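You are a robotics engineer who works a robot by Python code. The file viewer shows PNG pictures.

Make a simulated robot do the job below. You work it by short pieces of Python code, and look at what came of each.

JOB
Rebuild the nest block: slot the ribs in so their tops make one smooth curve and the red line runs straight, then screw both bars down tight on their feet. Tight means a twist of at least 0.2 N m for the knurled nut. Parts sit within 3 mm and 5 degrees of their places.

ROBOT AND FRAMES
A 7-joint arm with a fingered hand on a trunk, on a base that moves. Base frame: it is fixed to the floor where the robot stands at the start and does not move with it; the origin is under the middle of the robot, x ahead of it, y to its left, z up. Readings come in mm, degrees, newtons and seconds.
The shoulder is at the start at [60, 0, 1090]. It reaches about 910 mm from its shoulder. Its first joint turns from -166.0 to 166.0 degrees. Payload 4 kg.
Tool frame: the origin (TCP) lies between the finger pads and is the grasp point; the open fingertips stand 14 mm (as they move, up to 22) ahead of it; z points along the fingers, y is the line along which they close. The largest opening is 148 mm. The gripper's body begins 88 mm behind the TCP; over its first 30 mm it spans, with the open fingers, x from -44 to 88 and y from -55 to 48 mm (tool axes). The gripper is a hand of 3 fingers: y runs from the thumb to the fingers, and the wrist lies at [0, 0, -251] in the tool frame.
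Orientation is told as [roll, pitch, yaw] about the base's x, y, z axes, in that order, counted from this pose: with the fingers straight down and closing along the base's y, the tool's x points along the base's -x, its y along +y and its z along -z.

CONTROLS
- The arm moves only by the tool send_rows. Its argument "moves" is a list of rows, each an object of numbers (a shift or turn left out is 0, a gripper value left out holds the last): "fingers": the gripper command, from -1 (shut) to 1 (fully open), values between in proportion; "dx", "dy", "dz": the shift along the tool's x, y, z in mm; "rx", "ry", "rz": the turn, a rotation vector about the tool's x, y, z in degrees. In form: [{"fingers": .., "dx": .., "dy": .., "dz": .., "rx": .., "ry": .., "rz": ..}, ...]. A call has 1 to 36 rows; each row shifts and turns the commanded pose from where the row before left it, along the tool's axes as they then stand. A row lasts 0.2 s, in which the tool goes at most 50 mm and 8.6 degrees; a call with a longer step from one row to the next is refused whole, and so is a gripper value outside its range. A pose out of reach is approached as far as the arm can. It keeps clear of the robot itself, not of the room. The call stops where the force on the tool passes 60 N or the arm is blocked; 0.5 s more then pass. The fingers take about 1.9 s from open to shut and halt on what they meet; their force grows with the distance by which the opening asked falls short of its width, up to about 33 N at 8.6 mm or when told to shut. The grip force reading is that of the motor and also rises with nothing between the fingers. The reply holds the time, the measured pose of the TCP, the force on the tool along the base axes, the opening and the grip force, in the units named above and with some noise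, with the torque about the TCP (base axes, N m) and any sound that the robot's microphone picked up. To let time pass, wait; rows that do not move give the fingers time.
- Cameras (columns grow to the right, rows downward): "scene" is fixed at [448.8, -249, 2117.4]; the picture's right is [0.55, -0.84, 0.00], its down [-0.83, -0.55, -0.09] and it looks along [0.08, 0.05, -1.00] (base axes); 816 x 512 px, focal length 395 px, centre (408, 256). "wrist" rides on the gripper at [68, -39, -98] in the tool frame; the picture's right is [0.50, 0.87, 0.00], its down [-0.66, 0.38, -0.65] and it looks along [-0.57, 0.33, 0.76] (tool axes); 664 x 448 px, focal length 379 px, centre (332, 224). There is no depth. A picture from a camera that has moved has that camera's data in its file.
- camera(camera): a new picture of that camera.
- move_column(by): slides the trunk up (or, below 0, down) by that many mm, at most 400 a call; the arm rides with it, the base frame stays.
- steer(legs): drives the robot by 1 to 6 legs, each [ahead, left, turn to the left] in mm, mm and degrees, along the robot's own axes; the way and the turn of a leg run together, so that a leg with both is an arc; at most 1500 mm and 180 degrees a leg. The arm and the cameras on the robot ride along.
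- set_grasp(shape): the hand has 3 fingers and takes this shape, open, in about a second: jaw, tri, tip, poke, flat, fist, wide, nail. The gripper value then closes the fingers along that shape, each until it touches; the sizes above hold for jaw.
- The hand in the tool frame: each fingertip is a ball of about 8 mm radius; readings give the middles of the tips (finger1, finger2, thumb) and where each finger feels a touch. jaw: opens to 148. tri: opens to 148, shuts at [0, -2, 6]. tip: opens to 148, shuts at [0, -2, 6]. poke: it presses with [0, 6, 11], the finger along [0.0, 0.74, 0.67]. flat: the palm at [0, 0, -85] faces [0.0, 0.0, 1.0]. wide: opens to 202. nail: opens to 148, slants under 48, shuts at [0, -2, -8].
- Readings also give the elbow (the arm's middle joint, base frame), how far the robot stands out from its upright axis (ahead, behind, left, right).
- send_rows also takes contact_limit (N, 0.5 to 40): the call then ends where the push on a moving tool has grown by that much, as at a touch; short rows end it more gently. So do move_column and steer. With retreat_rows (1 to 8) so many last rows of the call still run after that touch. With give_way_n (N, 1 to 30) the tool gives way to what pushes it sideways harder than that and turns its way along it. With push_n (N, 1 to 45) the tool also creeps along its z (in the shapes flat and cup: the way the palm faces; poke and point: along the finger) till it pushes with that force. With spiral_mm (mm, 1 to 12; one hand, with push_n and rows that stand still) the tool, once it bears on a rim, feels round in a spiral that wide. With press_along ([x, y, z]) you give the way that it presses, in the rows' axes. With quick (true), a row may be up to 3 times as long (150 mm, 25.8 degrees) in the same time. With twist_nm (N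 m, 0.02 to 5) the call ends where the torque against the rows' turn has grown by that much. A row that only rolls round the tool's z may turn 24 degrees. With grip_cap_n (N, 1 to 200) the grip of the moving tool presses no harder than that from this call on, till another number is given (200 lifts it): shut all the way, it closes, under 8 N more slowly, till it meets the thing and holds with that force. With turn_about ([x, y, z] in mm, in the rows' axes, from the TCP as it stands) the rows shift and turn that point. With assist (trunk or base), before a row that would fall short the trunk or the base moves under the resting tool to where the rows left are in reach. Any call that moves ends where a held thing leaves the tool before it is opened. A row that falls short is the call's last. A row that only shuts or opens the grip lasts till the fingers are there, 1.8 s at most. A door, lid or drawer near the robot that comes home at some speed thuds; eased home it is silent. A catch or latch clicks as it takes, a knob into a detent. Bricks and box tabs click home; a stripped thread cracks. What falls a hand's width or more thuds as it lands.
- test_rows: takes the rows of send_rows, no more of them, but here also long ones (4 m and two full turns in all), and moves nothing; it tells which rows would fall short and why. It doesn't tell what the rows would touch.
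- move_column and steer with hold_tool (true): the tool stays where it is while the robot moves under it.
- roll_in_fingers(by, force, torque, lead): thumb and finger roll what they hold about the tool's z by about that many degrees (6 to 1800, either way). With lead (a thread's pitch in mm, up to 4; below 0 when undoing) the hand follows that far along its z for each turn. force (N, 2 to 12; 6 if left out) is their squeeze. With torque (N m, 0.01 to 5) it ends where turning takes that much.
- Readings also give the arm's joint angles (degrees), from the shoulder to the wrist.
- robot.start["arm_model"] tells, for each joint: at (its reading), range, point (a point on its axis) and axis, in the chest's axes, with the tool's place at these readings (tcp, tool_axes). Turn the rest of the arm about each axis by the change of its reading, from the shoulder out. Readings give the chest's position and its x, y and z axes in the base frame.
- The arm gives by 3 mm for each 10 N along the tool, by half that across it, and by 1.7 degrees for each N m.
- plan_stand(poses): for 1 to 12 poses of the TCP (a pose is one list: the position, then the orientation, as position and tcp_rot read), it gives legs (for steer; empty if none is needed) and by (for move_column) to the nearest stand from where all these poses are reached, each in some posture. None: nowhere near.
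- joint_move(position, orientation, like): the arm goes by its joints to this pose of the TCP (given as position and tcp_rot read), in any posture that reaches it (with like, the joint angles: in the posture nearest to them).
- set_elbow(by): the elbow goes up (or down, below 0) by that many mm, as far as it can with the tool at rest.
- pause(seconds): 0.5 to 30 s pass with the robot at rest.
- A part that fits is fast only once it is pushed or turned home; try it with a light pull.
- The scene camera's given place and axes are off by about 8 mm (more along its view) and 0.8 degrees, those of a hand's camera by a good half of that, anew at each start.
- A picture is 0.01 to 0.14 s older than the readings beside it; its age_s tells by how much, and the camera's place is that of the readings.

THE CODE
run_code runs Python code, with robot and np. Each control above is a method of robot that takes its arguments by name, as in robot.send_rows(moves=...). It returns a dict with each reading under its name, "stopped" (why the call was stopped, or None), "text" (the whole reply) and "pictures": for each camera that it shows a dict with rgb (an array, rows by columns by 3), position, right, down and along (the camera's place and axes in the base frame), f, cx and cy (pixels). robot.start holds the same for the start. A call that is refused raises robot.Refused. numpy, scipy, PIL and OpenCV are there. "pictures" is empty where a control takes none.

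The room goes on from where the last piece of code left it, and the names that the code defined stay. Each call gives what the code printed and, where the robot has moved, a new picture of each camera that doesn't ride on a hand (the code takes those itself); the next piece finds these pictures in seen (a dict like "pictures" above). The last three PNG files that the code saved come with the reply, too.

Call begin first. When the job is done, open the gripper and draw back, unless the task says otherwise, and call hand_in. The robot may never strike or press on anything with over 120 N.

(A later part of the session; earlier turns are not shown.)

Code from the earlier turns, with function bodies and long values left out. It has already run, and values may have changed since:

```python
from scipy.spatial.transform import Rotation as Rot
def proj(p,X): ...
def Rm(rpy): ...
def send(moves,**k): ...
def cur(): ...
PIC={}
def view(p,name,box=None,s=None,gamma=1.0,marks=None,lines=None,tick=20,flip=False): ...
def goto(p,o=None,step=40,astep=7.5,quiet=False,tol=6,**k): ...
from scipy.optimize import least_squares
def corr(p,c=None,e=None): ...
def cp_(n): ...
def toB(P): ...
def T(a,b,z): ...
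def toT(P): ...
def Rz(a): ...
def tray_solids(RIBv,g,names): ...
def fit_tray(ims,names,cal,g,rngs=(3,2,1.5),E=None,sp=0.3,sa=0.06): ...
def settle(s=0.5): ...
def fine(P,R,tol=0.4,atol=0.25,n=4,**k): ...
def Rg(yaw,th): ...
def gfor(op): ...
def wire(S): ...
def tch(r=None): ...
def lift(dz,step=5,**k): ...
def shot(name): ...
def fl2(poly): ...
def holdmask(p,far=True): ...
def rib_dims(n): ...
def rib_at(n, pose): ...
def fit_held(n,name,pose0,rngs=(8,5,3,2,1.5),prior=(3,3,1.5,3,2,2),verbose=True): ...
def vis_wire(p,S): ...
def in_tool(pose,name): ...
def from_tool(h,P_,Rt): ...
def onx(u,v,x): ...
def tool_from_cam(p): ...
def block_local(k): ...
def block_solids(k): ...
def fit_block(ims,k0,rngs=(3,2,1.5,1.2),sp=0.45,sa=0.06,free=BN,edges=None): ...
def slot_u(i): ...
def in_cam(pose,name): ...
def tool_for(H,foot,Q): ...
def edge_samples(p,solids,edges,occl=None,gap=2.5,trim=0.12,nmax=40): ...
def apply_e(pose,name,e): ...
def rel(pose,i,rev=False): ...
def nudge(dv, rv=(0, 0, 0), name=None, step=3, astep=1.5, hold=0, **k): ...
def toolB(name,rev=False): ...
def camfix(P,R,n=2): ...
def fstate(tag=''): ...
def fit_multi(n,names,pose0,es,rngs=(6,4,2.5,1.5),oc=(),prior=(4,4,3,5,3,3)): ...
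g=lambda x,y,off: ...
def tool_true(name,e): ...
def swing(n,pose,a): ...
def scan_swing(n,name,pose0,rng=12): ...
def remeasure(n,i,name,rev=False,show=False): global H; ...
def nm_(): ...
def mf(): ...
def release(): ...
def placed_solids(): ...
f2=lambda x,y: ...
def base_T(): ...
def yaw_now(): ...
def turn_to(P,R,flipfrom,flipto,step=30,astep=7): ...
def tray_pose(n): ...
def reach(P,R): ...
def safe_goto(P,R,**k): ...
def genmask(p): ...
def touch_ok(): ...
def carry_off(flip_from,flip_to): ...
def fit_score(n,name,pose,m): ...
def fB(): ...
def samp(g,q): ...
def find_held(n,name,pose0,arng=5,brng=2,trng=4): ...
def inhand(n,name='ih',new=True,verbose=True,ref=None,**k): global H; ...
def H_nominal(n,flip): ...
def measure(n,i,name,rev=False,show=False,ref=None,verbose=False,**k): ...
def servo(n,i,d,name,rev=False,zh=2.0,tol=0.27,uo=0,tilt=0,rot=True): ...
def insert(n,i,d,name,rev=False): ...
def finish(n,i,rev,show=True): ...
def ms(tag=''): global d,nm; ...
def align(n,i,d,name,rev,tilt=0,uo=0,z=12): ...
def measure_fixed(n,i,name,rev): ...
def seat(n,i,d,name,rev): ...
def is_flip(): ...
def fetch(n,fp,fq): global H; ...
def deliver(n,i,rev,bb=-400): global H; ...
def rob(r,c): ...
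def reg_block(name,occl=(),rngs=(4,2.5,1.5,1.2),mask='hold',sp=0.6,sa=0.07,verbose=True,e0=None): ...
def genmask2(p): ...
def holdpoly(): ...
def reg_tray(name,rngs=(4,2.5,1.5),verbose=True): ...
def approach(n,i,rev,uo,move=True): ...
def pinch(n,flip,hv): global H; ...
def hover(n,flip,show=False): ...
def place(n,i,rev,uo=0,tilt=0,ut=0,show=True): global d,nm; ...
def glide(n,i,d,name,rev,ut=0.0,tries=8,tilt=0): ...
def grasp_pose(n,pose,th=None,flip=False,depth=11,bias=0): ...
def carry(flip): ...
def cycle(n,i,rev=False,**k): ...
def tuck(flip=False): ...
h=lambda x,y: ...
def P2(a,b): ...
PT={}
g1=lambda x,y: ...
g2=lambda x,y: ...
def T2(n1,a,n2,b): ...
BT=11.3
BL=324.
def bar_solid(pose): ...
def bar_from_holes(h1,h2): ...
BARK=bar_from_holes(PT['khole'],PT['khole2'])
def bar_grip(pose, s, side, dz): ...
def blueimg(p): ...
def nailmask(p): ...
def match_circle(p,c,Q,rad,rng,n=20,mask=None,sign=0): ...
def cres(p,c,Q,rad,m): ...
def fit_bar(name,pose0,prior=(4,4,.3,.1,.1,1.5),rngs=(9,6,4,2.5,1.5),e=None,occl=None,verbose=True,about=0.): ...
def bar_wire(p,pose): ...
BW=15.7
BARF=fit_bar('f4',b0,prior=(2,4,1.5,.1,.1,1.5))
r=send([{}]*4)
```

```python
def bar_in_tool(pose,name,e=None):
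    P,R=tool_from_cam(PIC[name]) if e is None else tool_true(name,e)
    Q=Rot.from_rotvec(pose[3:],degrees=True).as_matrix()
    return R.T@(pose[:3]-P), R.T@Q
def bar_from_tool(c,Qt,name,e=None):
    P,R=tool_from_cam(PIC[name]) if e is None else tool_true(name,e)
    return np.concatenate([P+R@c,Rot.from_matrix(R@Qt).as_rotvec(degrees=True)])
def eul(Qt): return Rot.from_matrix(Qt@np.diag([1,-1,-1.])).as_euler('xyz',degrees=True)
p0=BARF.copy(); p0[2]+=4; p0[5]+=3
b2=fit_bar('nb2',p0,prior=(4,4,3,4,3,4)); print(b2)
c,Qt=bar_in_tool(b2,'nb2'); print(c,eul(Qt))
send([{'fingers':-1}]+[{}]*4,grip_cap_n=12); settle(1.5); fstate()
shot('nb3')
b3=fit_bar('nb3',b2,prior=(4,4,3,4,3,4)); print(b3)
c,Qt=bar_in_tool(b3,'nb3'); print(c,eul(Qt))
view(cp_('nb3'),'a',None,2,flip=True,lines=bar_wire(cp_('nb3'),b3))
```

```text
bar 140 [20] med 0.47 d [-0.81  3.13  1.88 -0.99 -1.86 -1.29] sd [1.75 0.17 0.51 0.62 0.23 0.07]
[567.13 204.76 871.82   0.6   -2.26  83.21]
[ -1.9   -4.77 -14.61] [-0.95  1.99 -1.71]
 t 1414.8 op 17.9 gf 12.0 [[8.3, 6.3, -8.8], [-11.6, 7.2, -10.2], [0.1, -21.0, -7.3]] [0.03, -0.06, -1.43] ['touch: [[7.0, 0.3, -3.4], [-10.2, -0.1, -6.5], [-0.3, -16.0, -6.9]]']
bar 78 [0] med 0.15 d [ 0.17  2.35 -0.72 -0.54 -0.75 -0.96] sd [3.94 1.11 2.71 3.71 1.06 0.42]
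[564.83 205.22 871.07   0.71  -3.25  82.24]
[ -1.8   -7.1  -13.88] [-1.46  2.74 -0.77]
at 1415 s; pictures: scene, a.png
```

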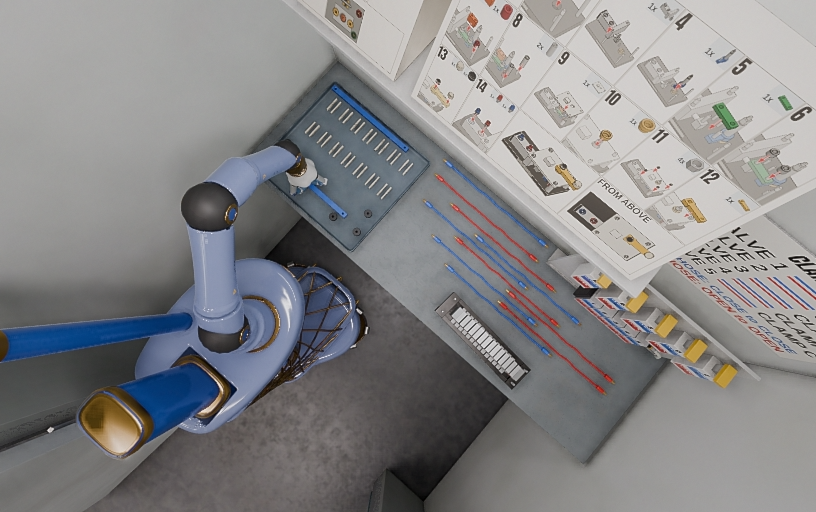

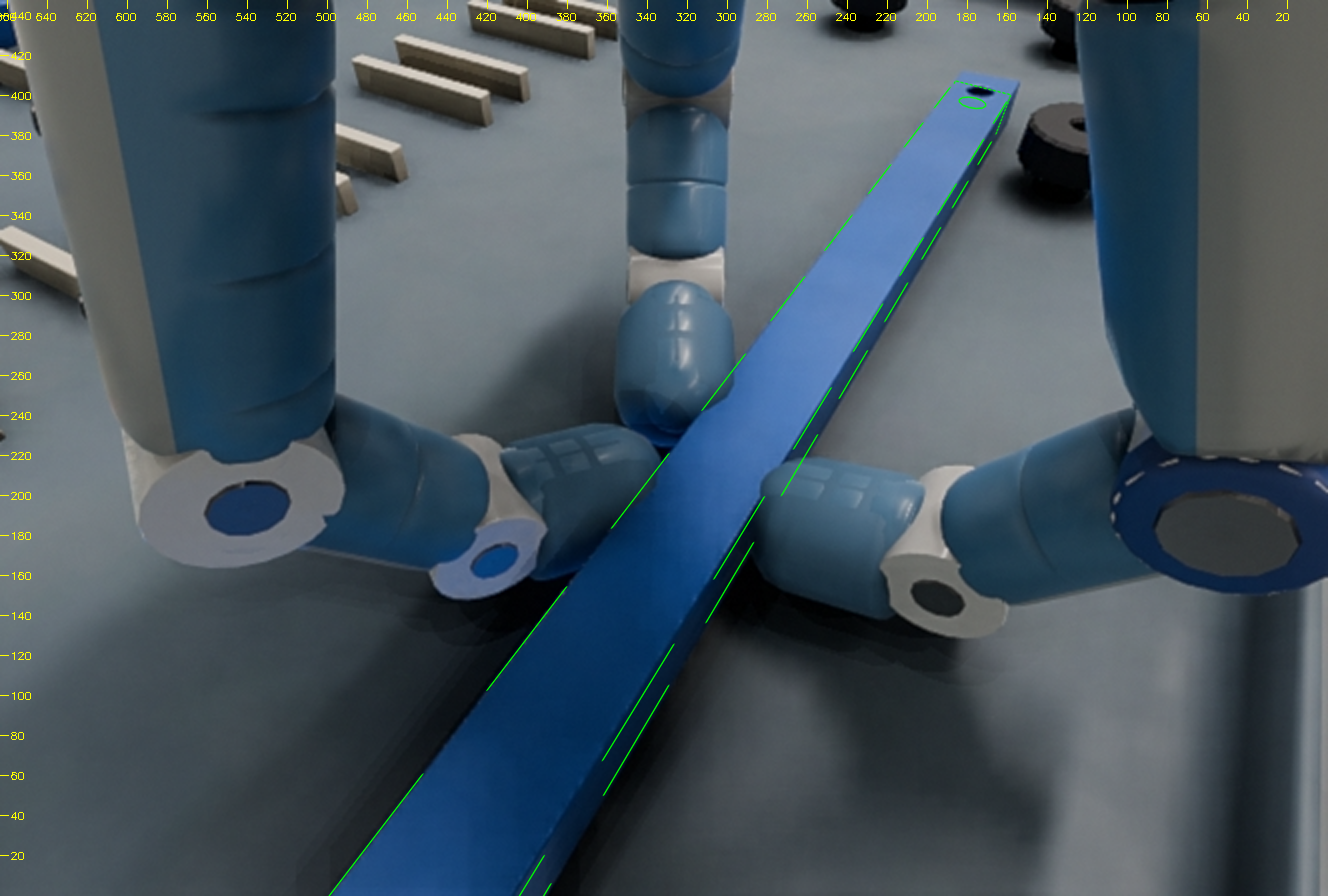

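```python
lift(10,step=3); settle(1.0); fstate()
shot('nb4')
view(cp_('nb4'),'a',(130,370,230,440),10,flip=True)
view(cp_('nb3'),'b',(130,370,230,440),10,flip=True)
view(cp_('nb4'),'c',None,2,flip=True)
```

```text
 t 1417.0 op 16.9 gf 11.7 [[5.3, 8.1, -9.6], [-8.6, 8.3, -12.1], [-0.2, -19.6, -8.4]] [0.26, -0.08, -1.69] ['touch: [[2.6, 1.1, -6.1], [-7.2, 1.6, -7.0], [-0.1, -15.2, -7.4]]']
at 1417 s; pictures: scene, a.png, b.png, c.png
```

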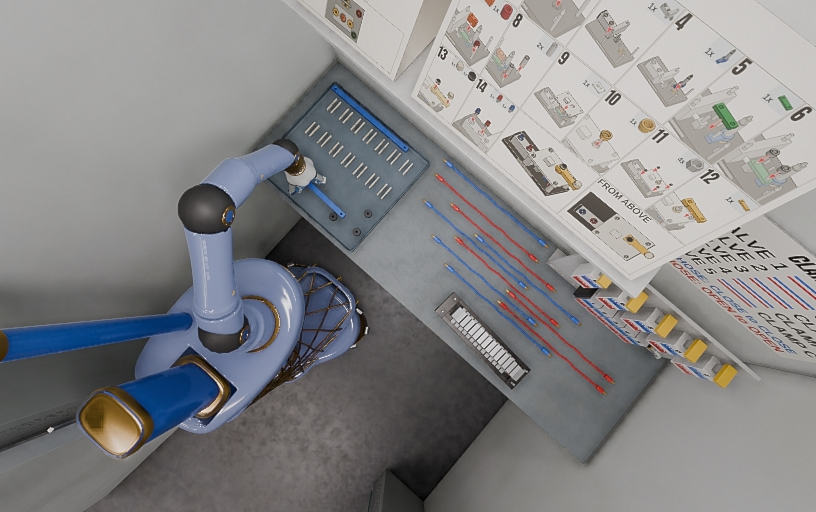

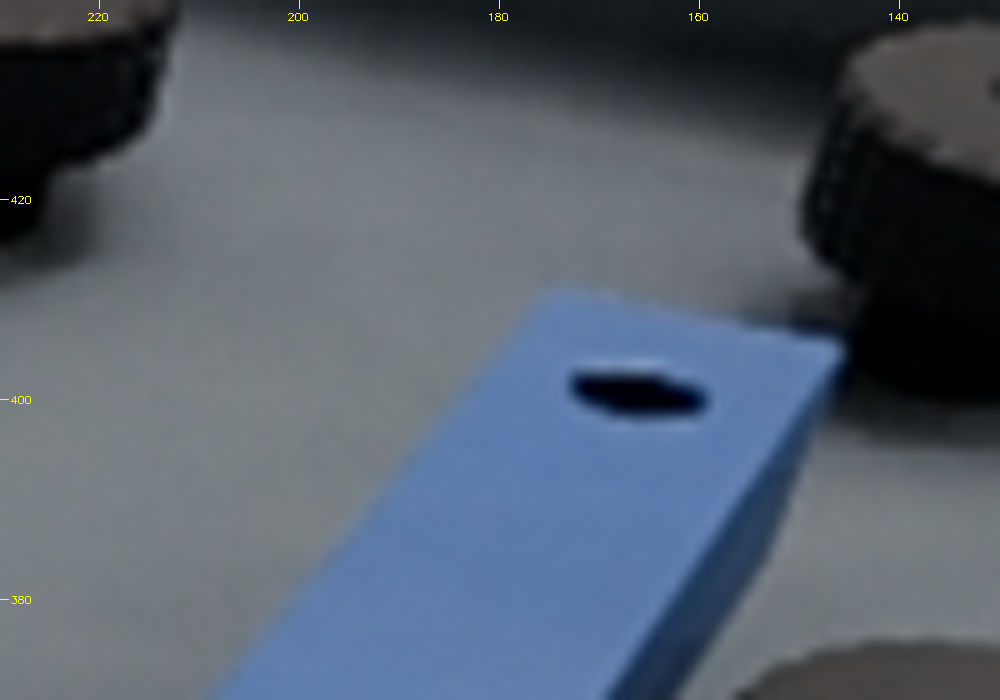

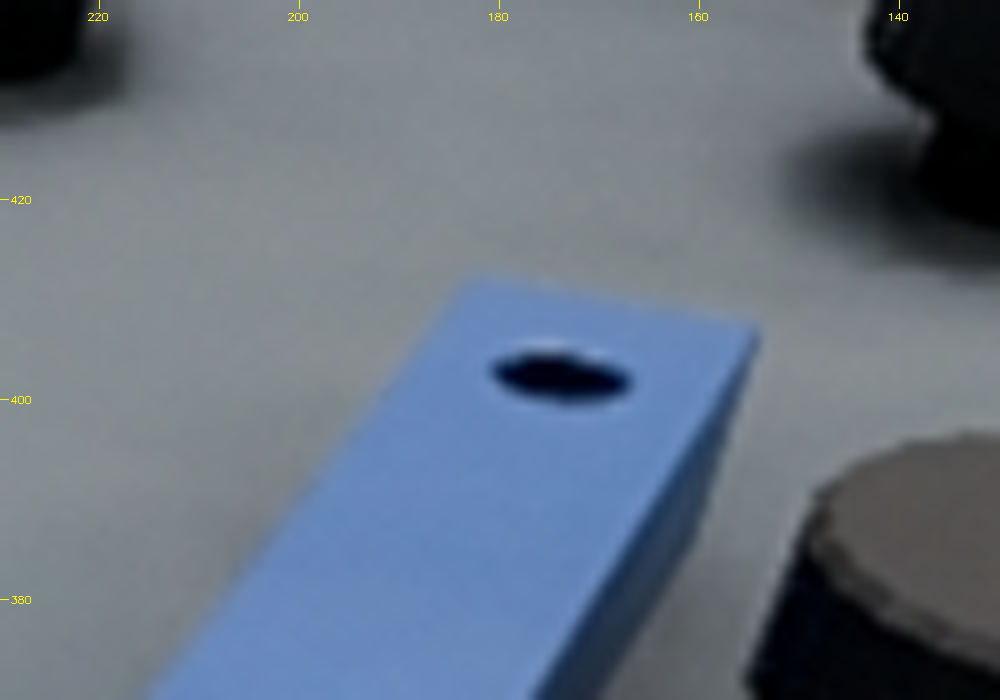

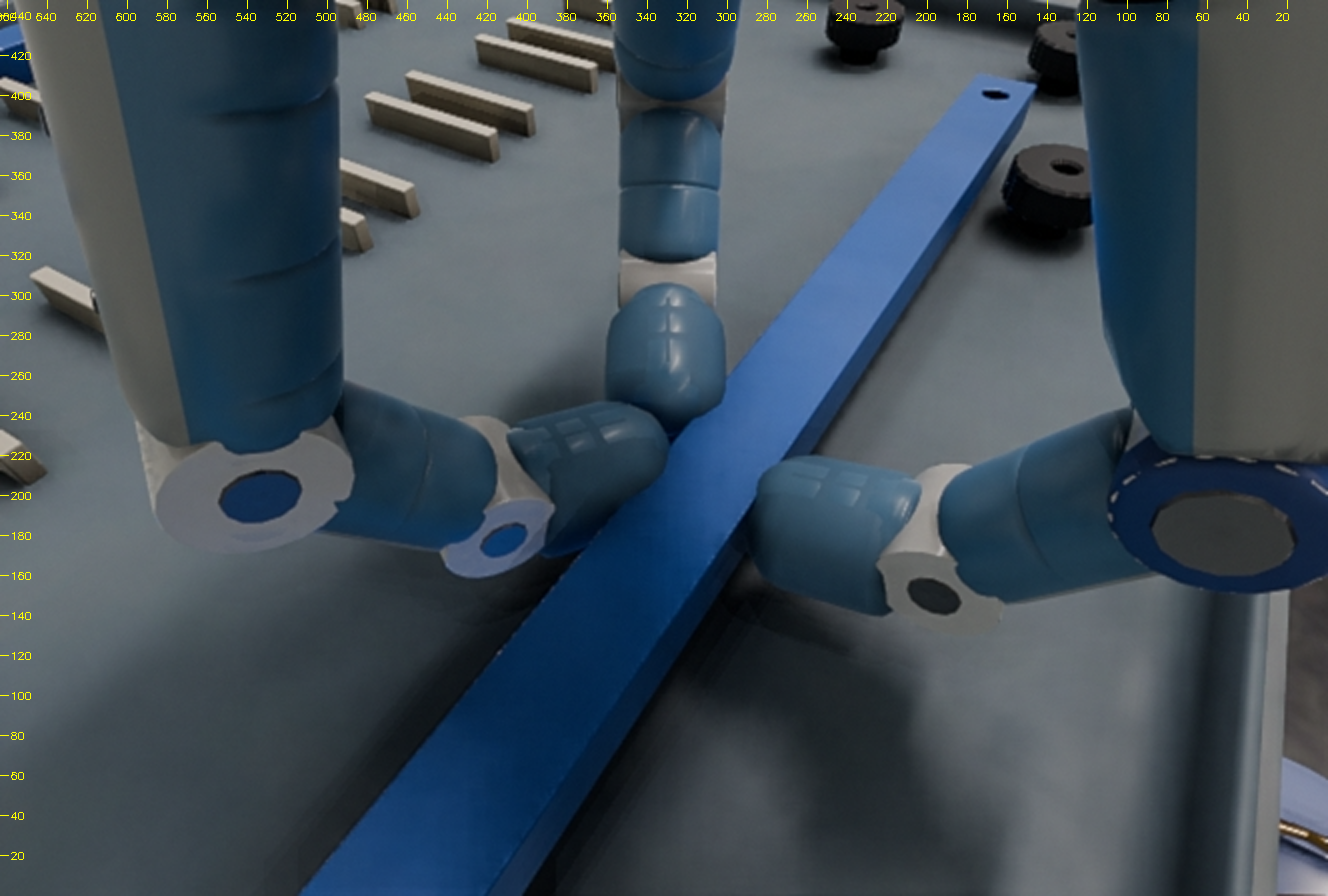

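```python
p,Ra=cur()
goto(p+[0,0,-9],Ra,step=4,quiet=True,grip_cap_n=6)
for i in range(3):
    settle(1.5); fstate(); shot('nb5_%d'%i)
view(cp_('nb5_0'),'a',(130,100,500,440),3,flip=True)
view(cp_('nb5_2'),'b',(130,100,500,440),3,flip=True)
print(cur()[0])
```

```text
t 1419.6 op 17.9 gf 5.9 [[8.0, 7.3, -8.8], [-11.9, 7.5, -10.1], [0.4, -21.5, -8.2]] [0.02, 0.03, -1.57] ['touch: [[7.1, 1.3, -7.5], [-12.1, 1.0, -8.7], [-0.4, -15.9, -8.0]]']
 t 1421.1 op 17.9 gf 6.3 [[8.0, 7.3, -8.8], [-11.9, 7.5, -10.1], [0.4, -21.5, -8.2]] [0.07, -0.15, -1.55] ['touch: [[7.4, 1.7, -8.6], [-10.9, 1.5, -8.8], [0.4, -15.3, -6.0]]']
 t 1422.6 op 17.9 gf 5.8 [[8.0, 7.3, -8.8], [-11.9, 7.5, -10.1], [0.4, -21.5, -8.2]] [-0.12, -0.1, -1.76] ['touch: [[8.1, 1.1, -8.2], [-12.2, 0.7, -8.6], [-0.2, -15.4, -7.6]]']
[574.1 203.5 858.9]
at 1423 s; pictures: scene, a.png, b.png
```

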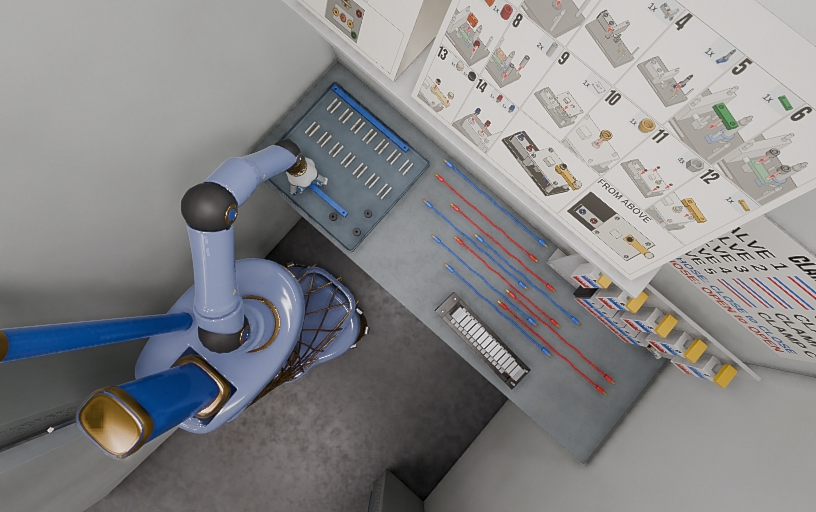

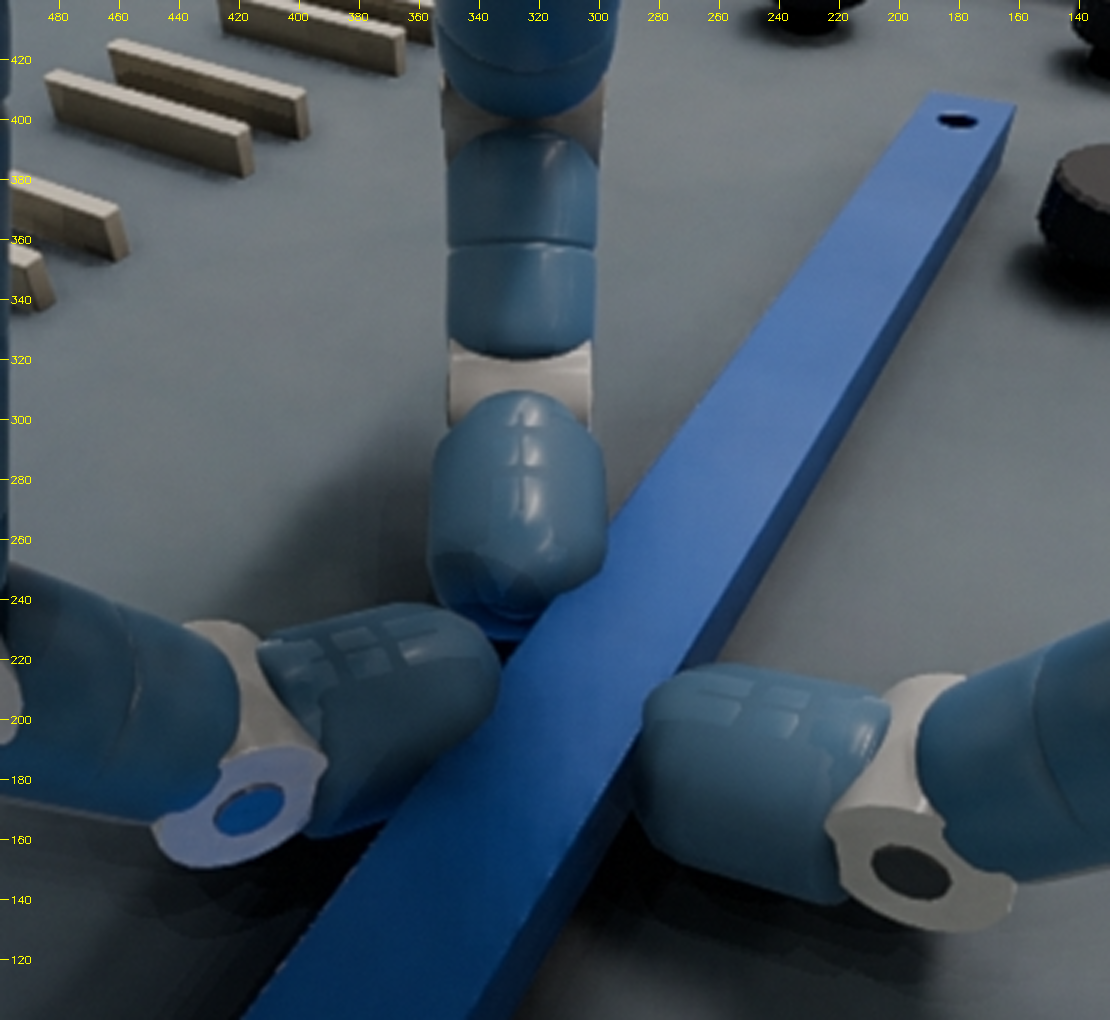

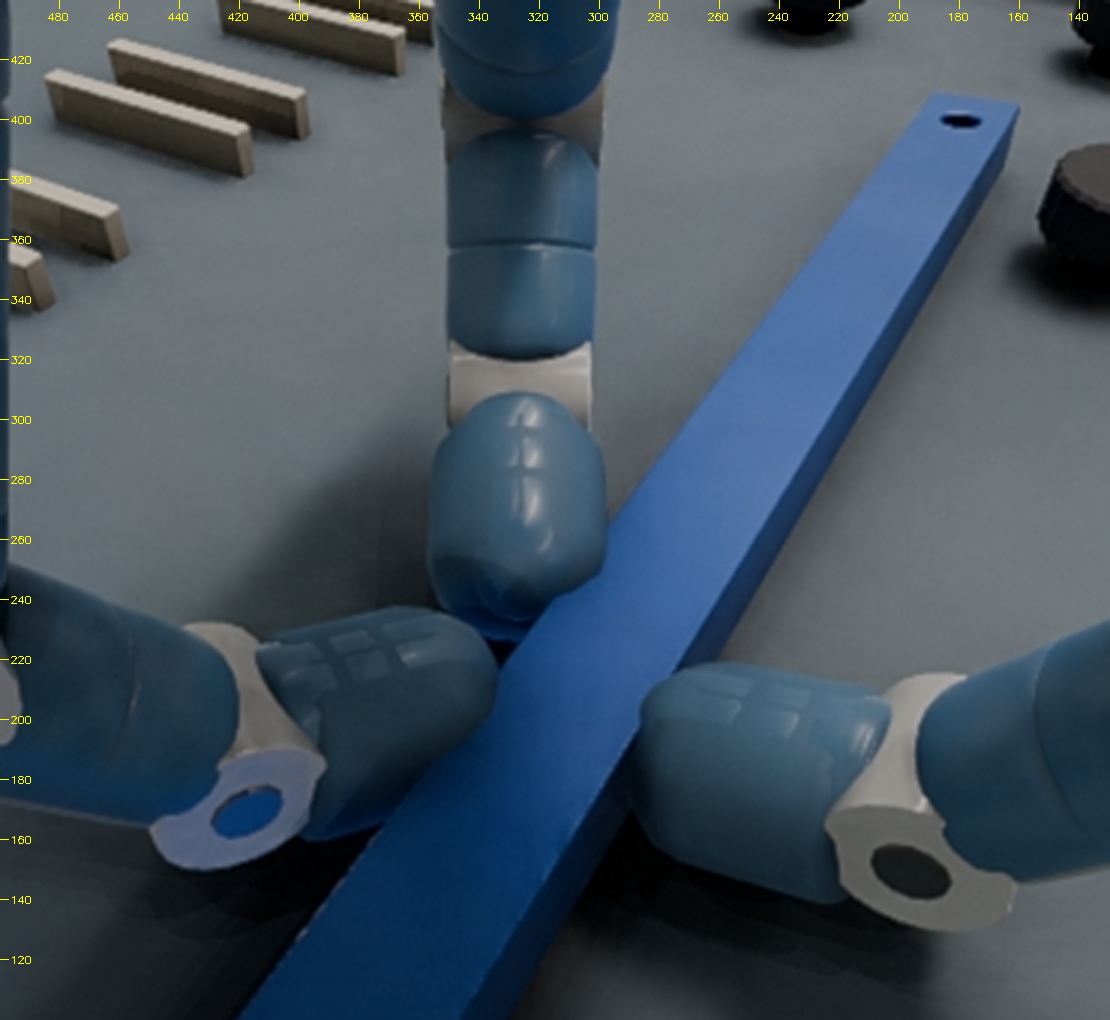

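```python
from scipy import ndimage as ndi
def find_hole(name,near,rad=30):
    p=PIC[name]; a=p['rgb'].astype(np.float32); bl=blueimg(p)
    B_=(bl>12)&(a[...,2]>np.percentile(a[...,2],40))
    x0,y0=int(max(near[0]-rad,0)),int(max(near[1]-rad,0)); x1,y1=int(near[0]+rad),int(near[1]+rad)
    g=a[y0:y1,x0:x1,2]; Bm=B_[y0:y1,x0:x1]; lev=np.median(g[Bm]); 
    br=Bm&(g>0.7*lev); fill=ndi.binary_fill_holes(br)&~br
    lab,n=ndi.label(fill); best=None
    for i in range(1,n+1):
        m=ndi.binary_dilation(lab==i,iterations=1); w=np.clip(lev-g,0,None)*m; s=w.sum()/lev
        if best is None or s>best[0]:
            yy,xx=np.mgrid[:g.shape[0],:g.shape[1]]; best=(s,(w*xx).sum()/w.sum()+x0+.5,(w*yy).sum()/w.sum()+y0+.5)
    return None if best is None else (np.array(best[1:]),best[0])
def fit_held(name,c0,Q0t,e=None,prior=(.05,3,2,4,2,2),verbose=False,occl=None,s=-150):
    # c0,Q0t: guess in the tool frame; first turn it so that the hole falls on the hole seen
    ps=bar_from_tool(c0,Q0t,name,e); p=corr(PIC[name],None,e); Q=Rot.from_rotvec(ps[3:],degrees=True)
    h=find_hole(name,proj(p,ps[:3]+Q.apply([s,0,0])))
    if h is not None:
        f=lambda x:(Q*Rot.from_rotvec([0,x[0],x[1]],degrees=True))
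        x=least_squares(lambda x:proj(p,ps[:3]+f(x).apply([s,0,0]))-h[0],[0,0]).x
        ps=np.concatenate([ps[:3],f(x).as_rotvec(degrees=True)])
    ps=fit_bar(name,ps,prior=prior,rngs=(12,8,5,3.5,2.5,1.5),e=e,verbose=verbose,occl=occl)
    c,Qt=bar_in_tool(ps,name,e); return ps,c,Qt,h
c0,Q0t=bar_in_tool(BARF,'nb0'); print(c0,eul(Q0t))
for n in ['nb0','nb1','nb2','nb3','nb4','nb5_0','nb5_2']:
    cc=c0.copy()
    if n!='nb0': cc[1]=-5.5
    ps,c,Qt,h=fit_held(n,cc,Q0t,verbose=True); print(n,c,eul(Qt),h)
view(cp_(n),'a',None,2,flip=True,lines=bar_wire(cp_(n),ps))
print(BW,BT,BL)
```

```text
[ -1.19  -2.04 -12.1 ] [0.03 0.13 0.08]
bar 292 [20] med 0.10 d [-0.    0.68  1.49  0.25 -0.54  0.22] sd [0.05 0.04 0.12 0.14 0.05 0.02]
nb0 [ -1.19  -2.72 -13.59] [ 0.28  0.48 -0.07] (array([179.7 , 407.85]), np.float32(40.614037))
bar 258 [20] med 0.11 d [-0.    0.59  2.73  0.54 -1.01  0.21] sd [0.05 0.04 0.12 0.15 0.05 0.02]
nb1 [ -1.16  -6.09 -14.84] [ 0.57  0.41 -0.19] (array([173.08, 409.22]), np.float32(40.926968))
bar 240 [20] med 0.13 d [-0.    0.79  1.62  2.28 -0.61  0.3 ] sd [0.05 0.04 0.13 0.16 0.05 0.02]
nb2 [ -1.25  -6.29 -13.73] [ 2.29  1.51 -2.5 ] (array([186.23, 404.17]), np.float32(37.591717))
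bar 251 [20] med 0.14 d [-0.    1.41  1.93  2.84 -0.74  0.56] sd [0.05 0.04 0.12 0.16 0.05 0.02]
nb3 [ -1.21  -6.9  -14.04] [ 2.86  1.52 -0.26] (array([173.92, 402.14]), np.float32(38.34054))
bar 266 [20] med 0.12 d [-0.    1.05  2.26  2.24 -0.8   0.43] sd [0.05 0.04 0.11 0.16 0.05 0.02]
nb4 [ -1.19  -6.55 -14.36] [2.27 1.53 1.42] (array([166.21, 400.47]), np.float32(38.672516))
bar 249 [20] med 0.14 d [-0.    0.85  1.03  3.91 -0.36  0.34] sd [0.05 0.04 0.12 0.16 0.05 0.02]
nb5_0 [ -1.23  -6.35 -13.13] [ 3.92  1.91 -1.21] (array([180.78, 399.57]), np.float32(36.484848))
bar 250 [20] med 0.15 d [-0.    0.68  0.95  4.81 -0.34  0.28] sd [0.05 0.04 0.12 0.15 0.05 0.02]
nb5_2 [ -1.22  -6.18 -13.06] [ 4.82  1.84 -0.92] (array([179.57, 399.54]), np.float32(36.2454))
15.7 11.3 324.0
at 1423 s; pictures: a.png
```

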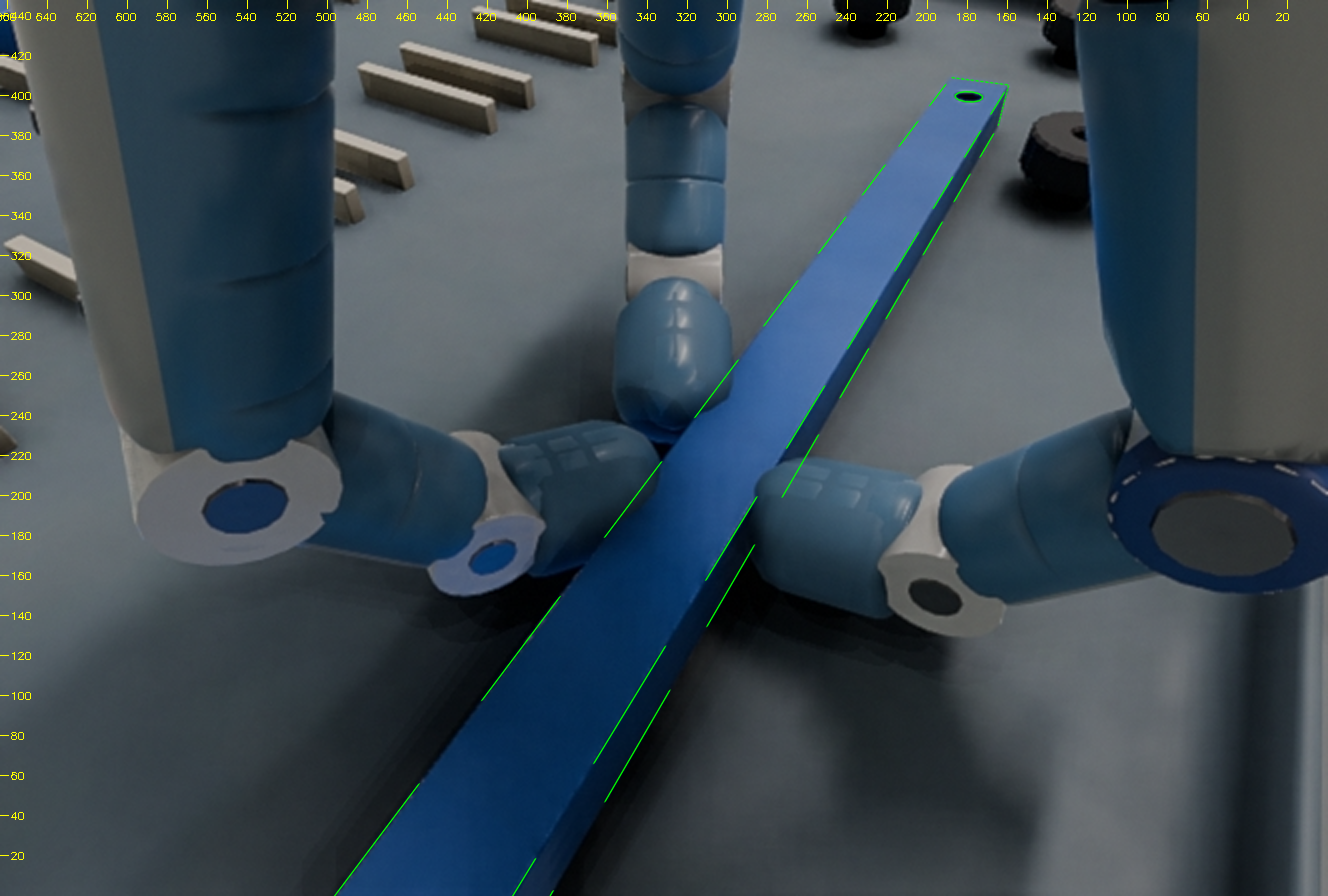

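```python
p,Ra=cur()
goto([p[0],p[1],854.6],Ra,step=2,quiet=True); settle(.5); fstate()
send([{'fingers':gfor(40)}]); settle(1.0); fstate()
shot('nb6')
lift(3,step=3); settle(.5); fstate()
print(list(PT.keys()))
X=T(537,462,867)
for n,p in PIC.items():
    d=(X-np.array(p['position']))@np.array(p['along'])
    if d>20:
        q=proj(p,X)
        if 0<q[0]<664 and 0<q[1]<448 and d<330: print(n,q,d)
view(cp_('nb6'),'a',None,2,flip=True)
```

```text
t 1423.9 op 18.0 gf 5.6 [[9.2, 7.4, -9.2], [-11.9, 7.5, -10.1], [0.4, -21.5, -8.2]] [0.23, -0.29, -0.79] ['touch: [[7.7, 0.7, -8.2], [-12.0, 0.7, -8.7], [0.4, -15.3, -8.2]]']
 t 1426.4 op 39.1 gf 0.0 [[24.2, 14.3, -8.1], [-23.1, 12.6, -8.6], [0.1, -28.6, -7.1]] [0.2, 0.02, 0.15] []
 t 1427.6 op 39.1 gf 0.0 [[24.2, 14.3, -8.1], [-23.1, 12.6, -8.6], [0.1, -28.6, -7.1]] [-0.07, 0.44, -0.07] []
['hole', 'tf', 'tb', 'bf', 'N0', 'N1', 'N2', 'hole2', 'tf2', 'tb2', 'N3', 'khole', 'ktf', 'ktb', 'kbf', 'krail_far', 'krail_near', 'krail2_far', 'krail2_near', 'krail2_foot', 'khole2']
t5 [611.46  40.35] 191.4410261969397
t6 [581.38  10.19] 256.4379817175919
n3 [442.74 234.08] 231.51500550876568
at 1428 s; pictures: scene, a.png
```

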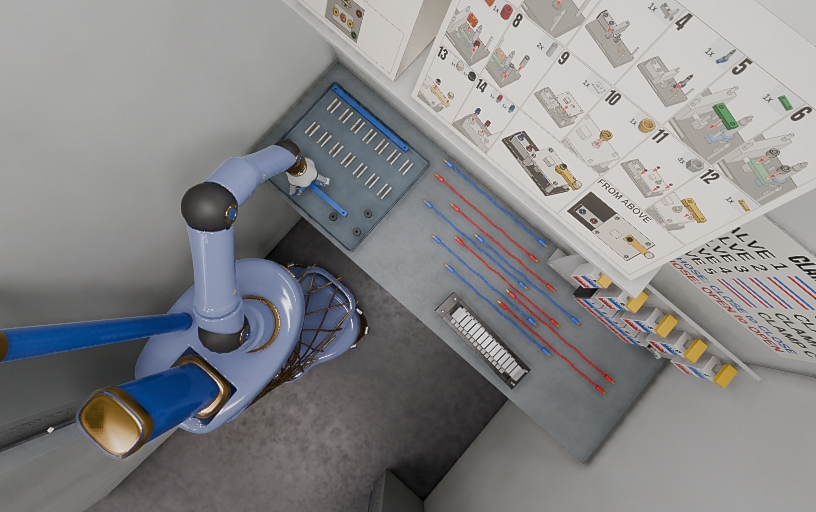

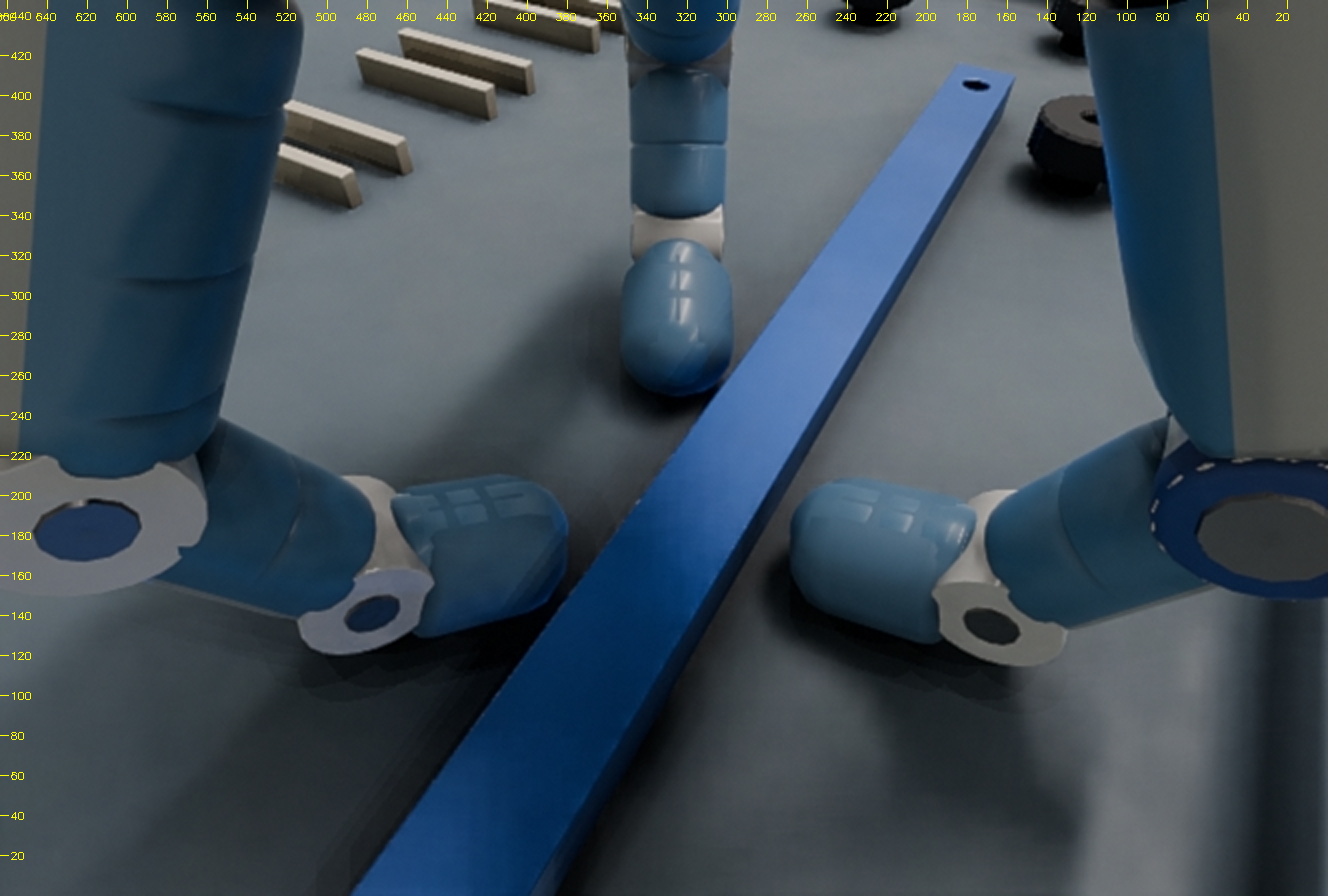

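```python
p=cp_('n3')
L=[(T(480,b,867),T(620,b,867)) for b in (450,460,470,480)]
view(p,'a',None,2,gamma=.7,lines=L+bar_wire(p,BARF))
print(toT(p['position']),p['along'])
p=cp_('t6'); view(p,'b',None,2,gamma=.7,lines=L); print(toT(p['position']),p['along'])
```

```text
[ 432.14  335.08 1042.87] [ 0.61  0.21 -0.77]
[ 561.42  297.36 1163.4 ] [ 0.42 -0.07 -0.91]
at 1428 s; pictures: a.png, b.png
```

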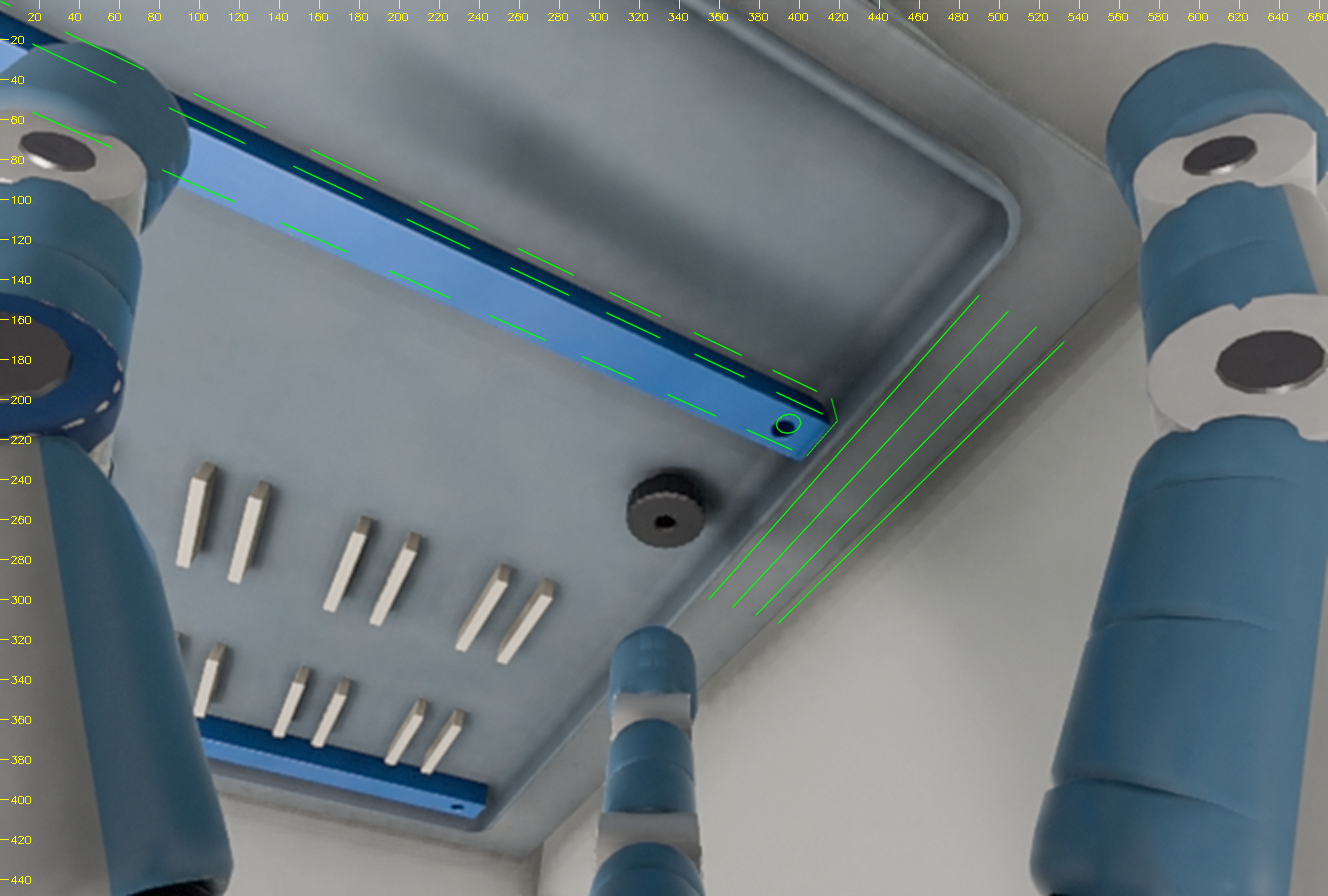

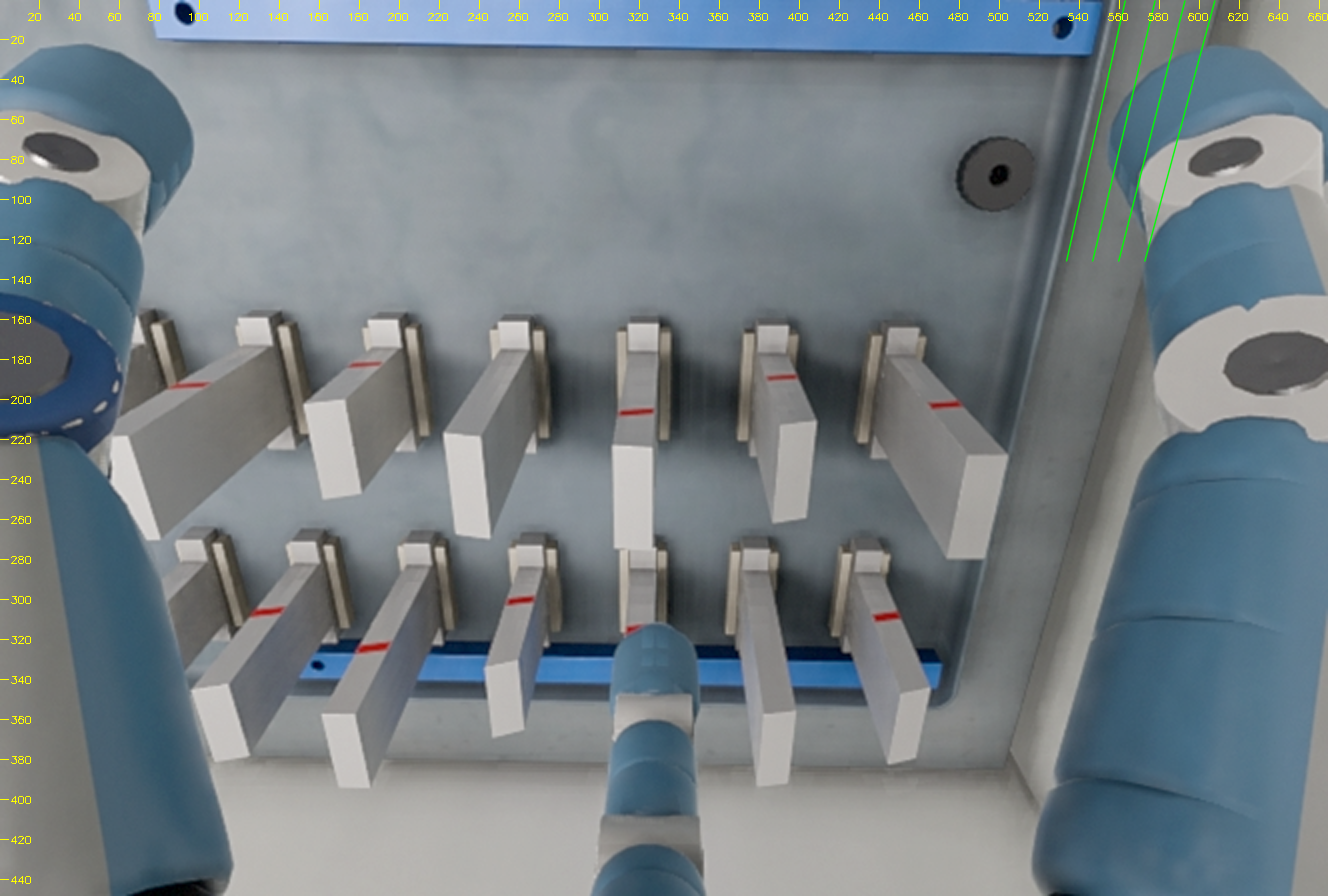

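```python
cc=c0.copy(); cc[1]=-7
ps,c,Qt,h=fit_held('nb6',cc,Q0t,verbose=True); print(ps,c,eul(Qt),toT(ps[:3]))
p,Ra=cur(); Ra=Rm([0,0,ps[5]-180])
tgt=ps[:3]-Ra@np.array([0,-5,0]); tgt[2]=856
goto(tgt,Ra,step=3,quiet=True)
goto(tgt-[0,0,4],Ra,step=1,quiet=True,contact_limit=2.5); fstate(); print(cur()[0])
send([{'fingers':-1}],grip_cap_n=5,push_n=3); send([{}]*4); fstate()
lift(5,step=2); settle(.5); fstate()
assert mf()[2]<-0.9
p,Ra=cur()
goto([p[0],p[1],873],Ra,step=4,quiet=True)
p2=np.array([p[0],p[1],873])+(T(0,20,0)-T(0,0,0))
goto(p2,Ra,step=5,quiet=True); settle(.5); fstate()
shot('nb7')
ps,c,Qt,h=fit_held('nb7',cc,Q0t,verbose=True); print(ps,c,eul(Qt),toT(ps[:3]))
view(cp_('nb7'),'a',None,2,flip=True,lines=bar_wire(cp_('nb7'),ps))
```

```text
bar 297 [20] med 0.10 d [-0.   -0.08  0.43  0.31 -0.17 -0.04] sd [0.05 0.04 0.13 0.14 0.05 0.02]
[566.62 205.51 867.8    0.47  -0.06  82.34] [ -1.19  -6.92 -12.53] [ 0.33  0.45 -0.82] [533.48 280.5  867.8 ]
t 1429.8 pos [571.9, 204.3, 854.0] rot [0.0, -0.1, -97.5] F [0.4, 0.0, 0.6] T [0.02, -0.02, -0.01] open 39.4 gf 0.0 stop stopped in row 4: the force on the tool changed by as much as was asked; the commanded pose now lies on the row's line, as far along as the tool got
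 t 1429.8 op 39.4 gf 0.0 [[24.2, 14.3, -8.1], [-23.1, 12.6, -8.6], [0.1, -28.6, -7.1]] None ['touch: [[19.5, 10.4, -0.6], -, [-0.9, -27.6, -0.3]]']
[571.9 204.3 854. ]
 t 1432.3 op 17.7 gf 5.1 [[6.2, 6.6, -8.3], [-13.5, 7.9, -10.4], [-0.2, -22.5, -8.2]] [1.14, 0.92, 4.11] ['touch: [[5.3, 0.8, -3.6], -, [0.1, -16.5, -6.1]]']
 t 1433.7 op 17.1 gf 4.8 [[6.3, 7.9, -8.2], [-13.0, 6.8, -9.8], [0.5, -20.6, -8.1]] [-0.09, 0.1, -1.78] ['touch: [[4.8, -0.3, -3.8], [-12.7, -0.2, -10.5], [-0.3, -16.1, -7.7]]']
 t 1436.8 op 17.1 gf 5.1 [[6.3, 7.9, -8.2], [-13.0, 6.8, -9.8], [0.5, -20.6, -8.1]] [-0.17, 0.15, -1.53] ['touch: [[4.3, 0.0, -4.6], [-13.1, -0.2, -10.7], [0.1, -15.9, -8.3]]']
bar 248 [20] med 0.12 d [-0.    0.27  1.7   1.3  -0.64  0.13] sd [0.05 0.05 0.12 0.18 0.05 0.02]
[567.77 225.61 886.63   3.06  -1.24  82.2 ] [ -1.25  -7.27 -13.81] [1.33 2.82 0.36] [531.9  300.58 886.63]
at 1437 s; pictures: scene, a.png
```

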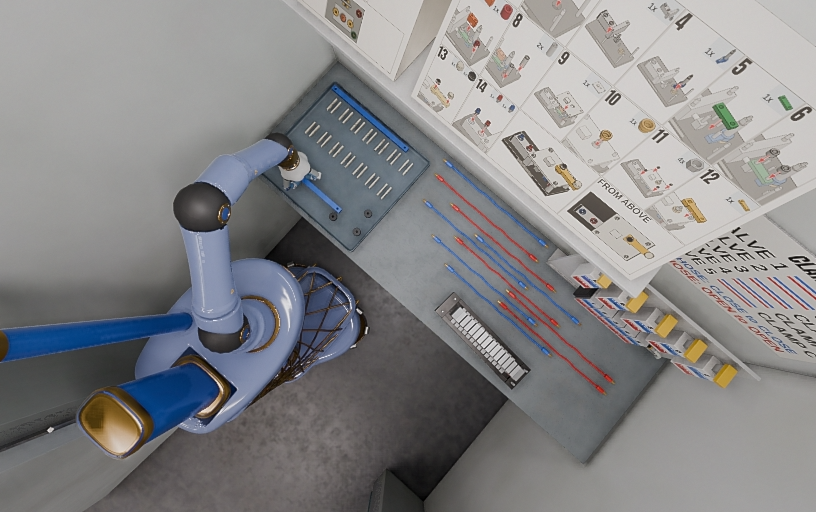

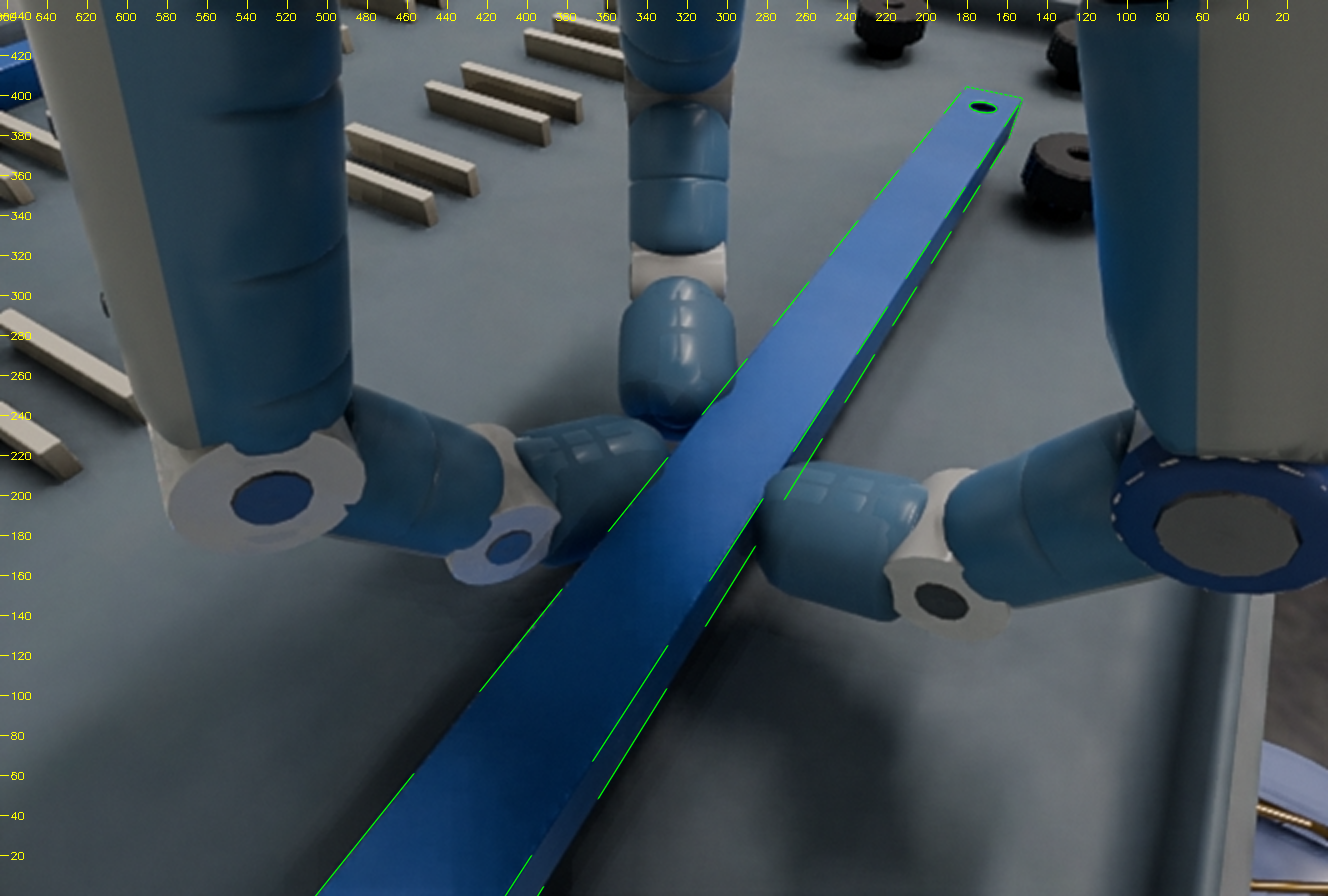

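```python
lift(-9,step=3); settle(.5); print(cur()[0],mf())
for i in range(6):
    send([{'dz':1.5},{},{},{}]); print(cur()[0],mf())
    if mf()[2]>0.0: break
fstate()
shot('nb8')
ps,c,Qt,h=fit_held('nb8',c,Qt,verbose=True); print(ps,c,eul(Qt),toT(ps[:3]))
view(cp_('nb8'),'a',None,2,flip=True,lines=bar_wire(cp_('nb8'),ps))
```

```text
[575.4 225.1 864.7] [-0.2  -0.08 -1.82]
[574.5 224.8 862.6] [-0.05 -0.07 -1.68]
[574.7 223.5 862.7] [0.3  0.09 1.48]
 t 1440.0 op 16.9 gf 4.8 [[6.3, 7.9, -8.2], [-13.1, 8.3, -9.7], [0.5, -20.6, -8.1]] [0.3, 0.09, 1.48] ['touch: [[5.4, 0.0, -3.6], [-14.1, 1.1, -9.8], [0.1, -16.2, -8.6]]']
bar 251 [20] med 0.13 d [-0.   -0.26  0.41  0.94 -0.16 -0.05] sd [0.05 0.04 0.12 0.17 0.05 0.02]
[567.42 224.7  877.17   4.22  -1.06  82.51] [ -1.28  -7.   -14.21] [2.25 3.41 0.03] [531.68 299.63 877.17]
at 1440 s; pictures: scene, a.png
```

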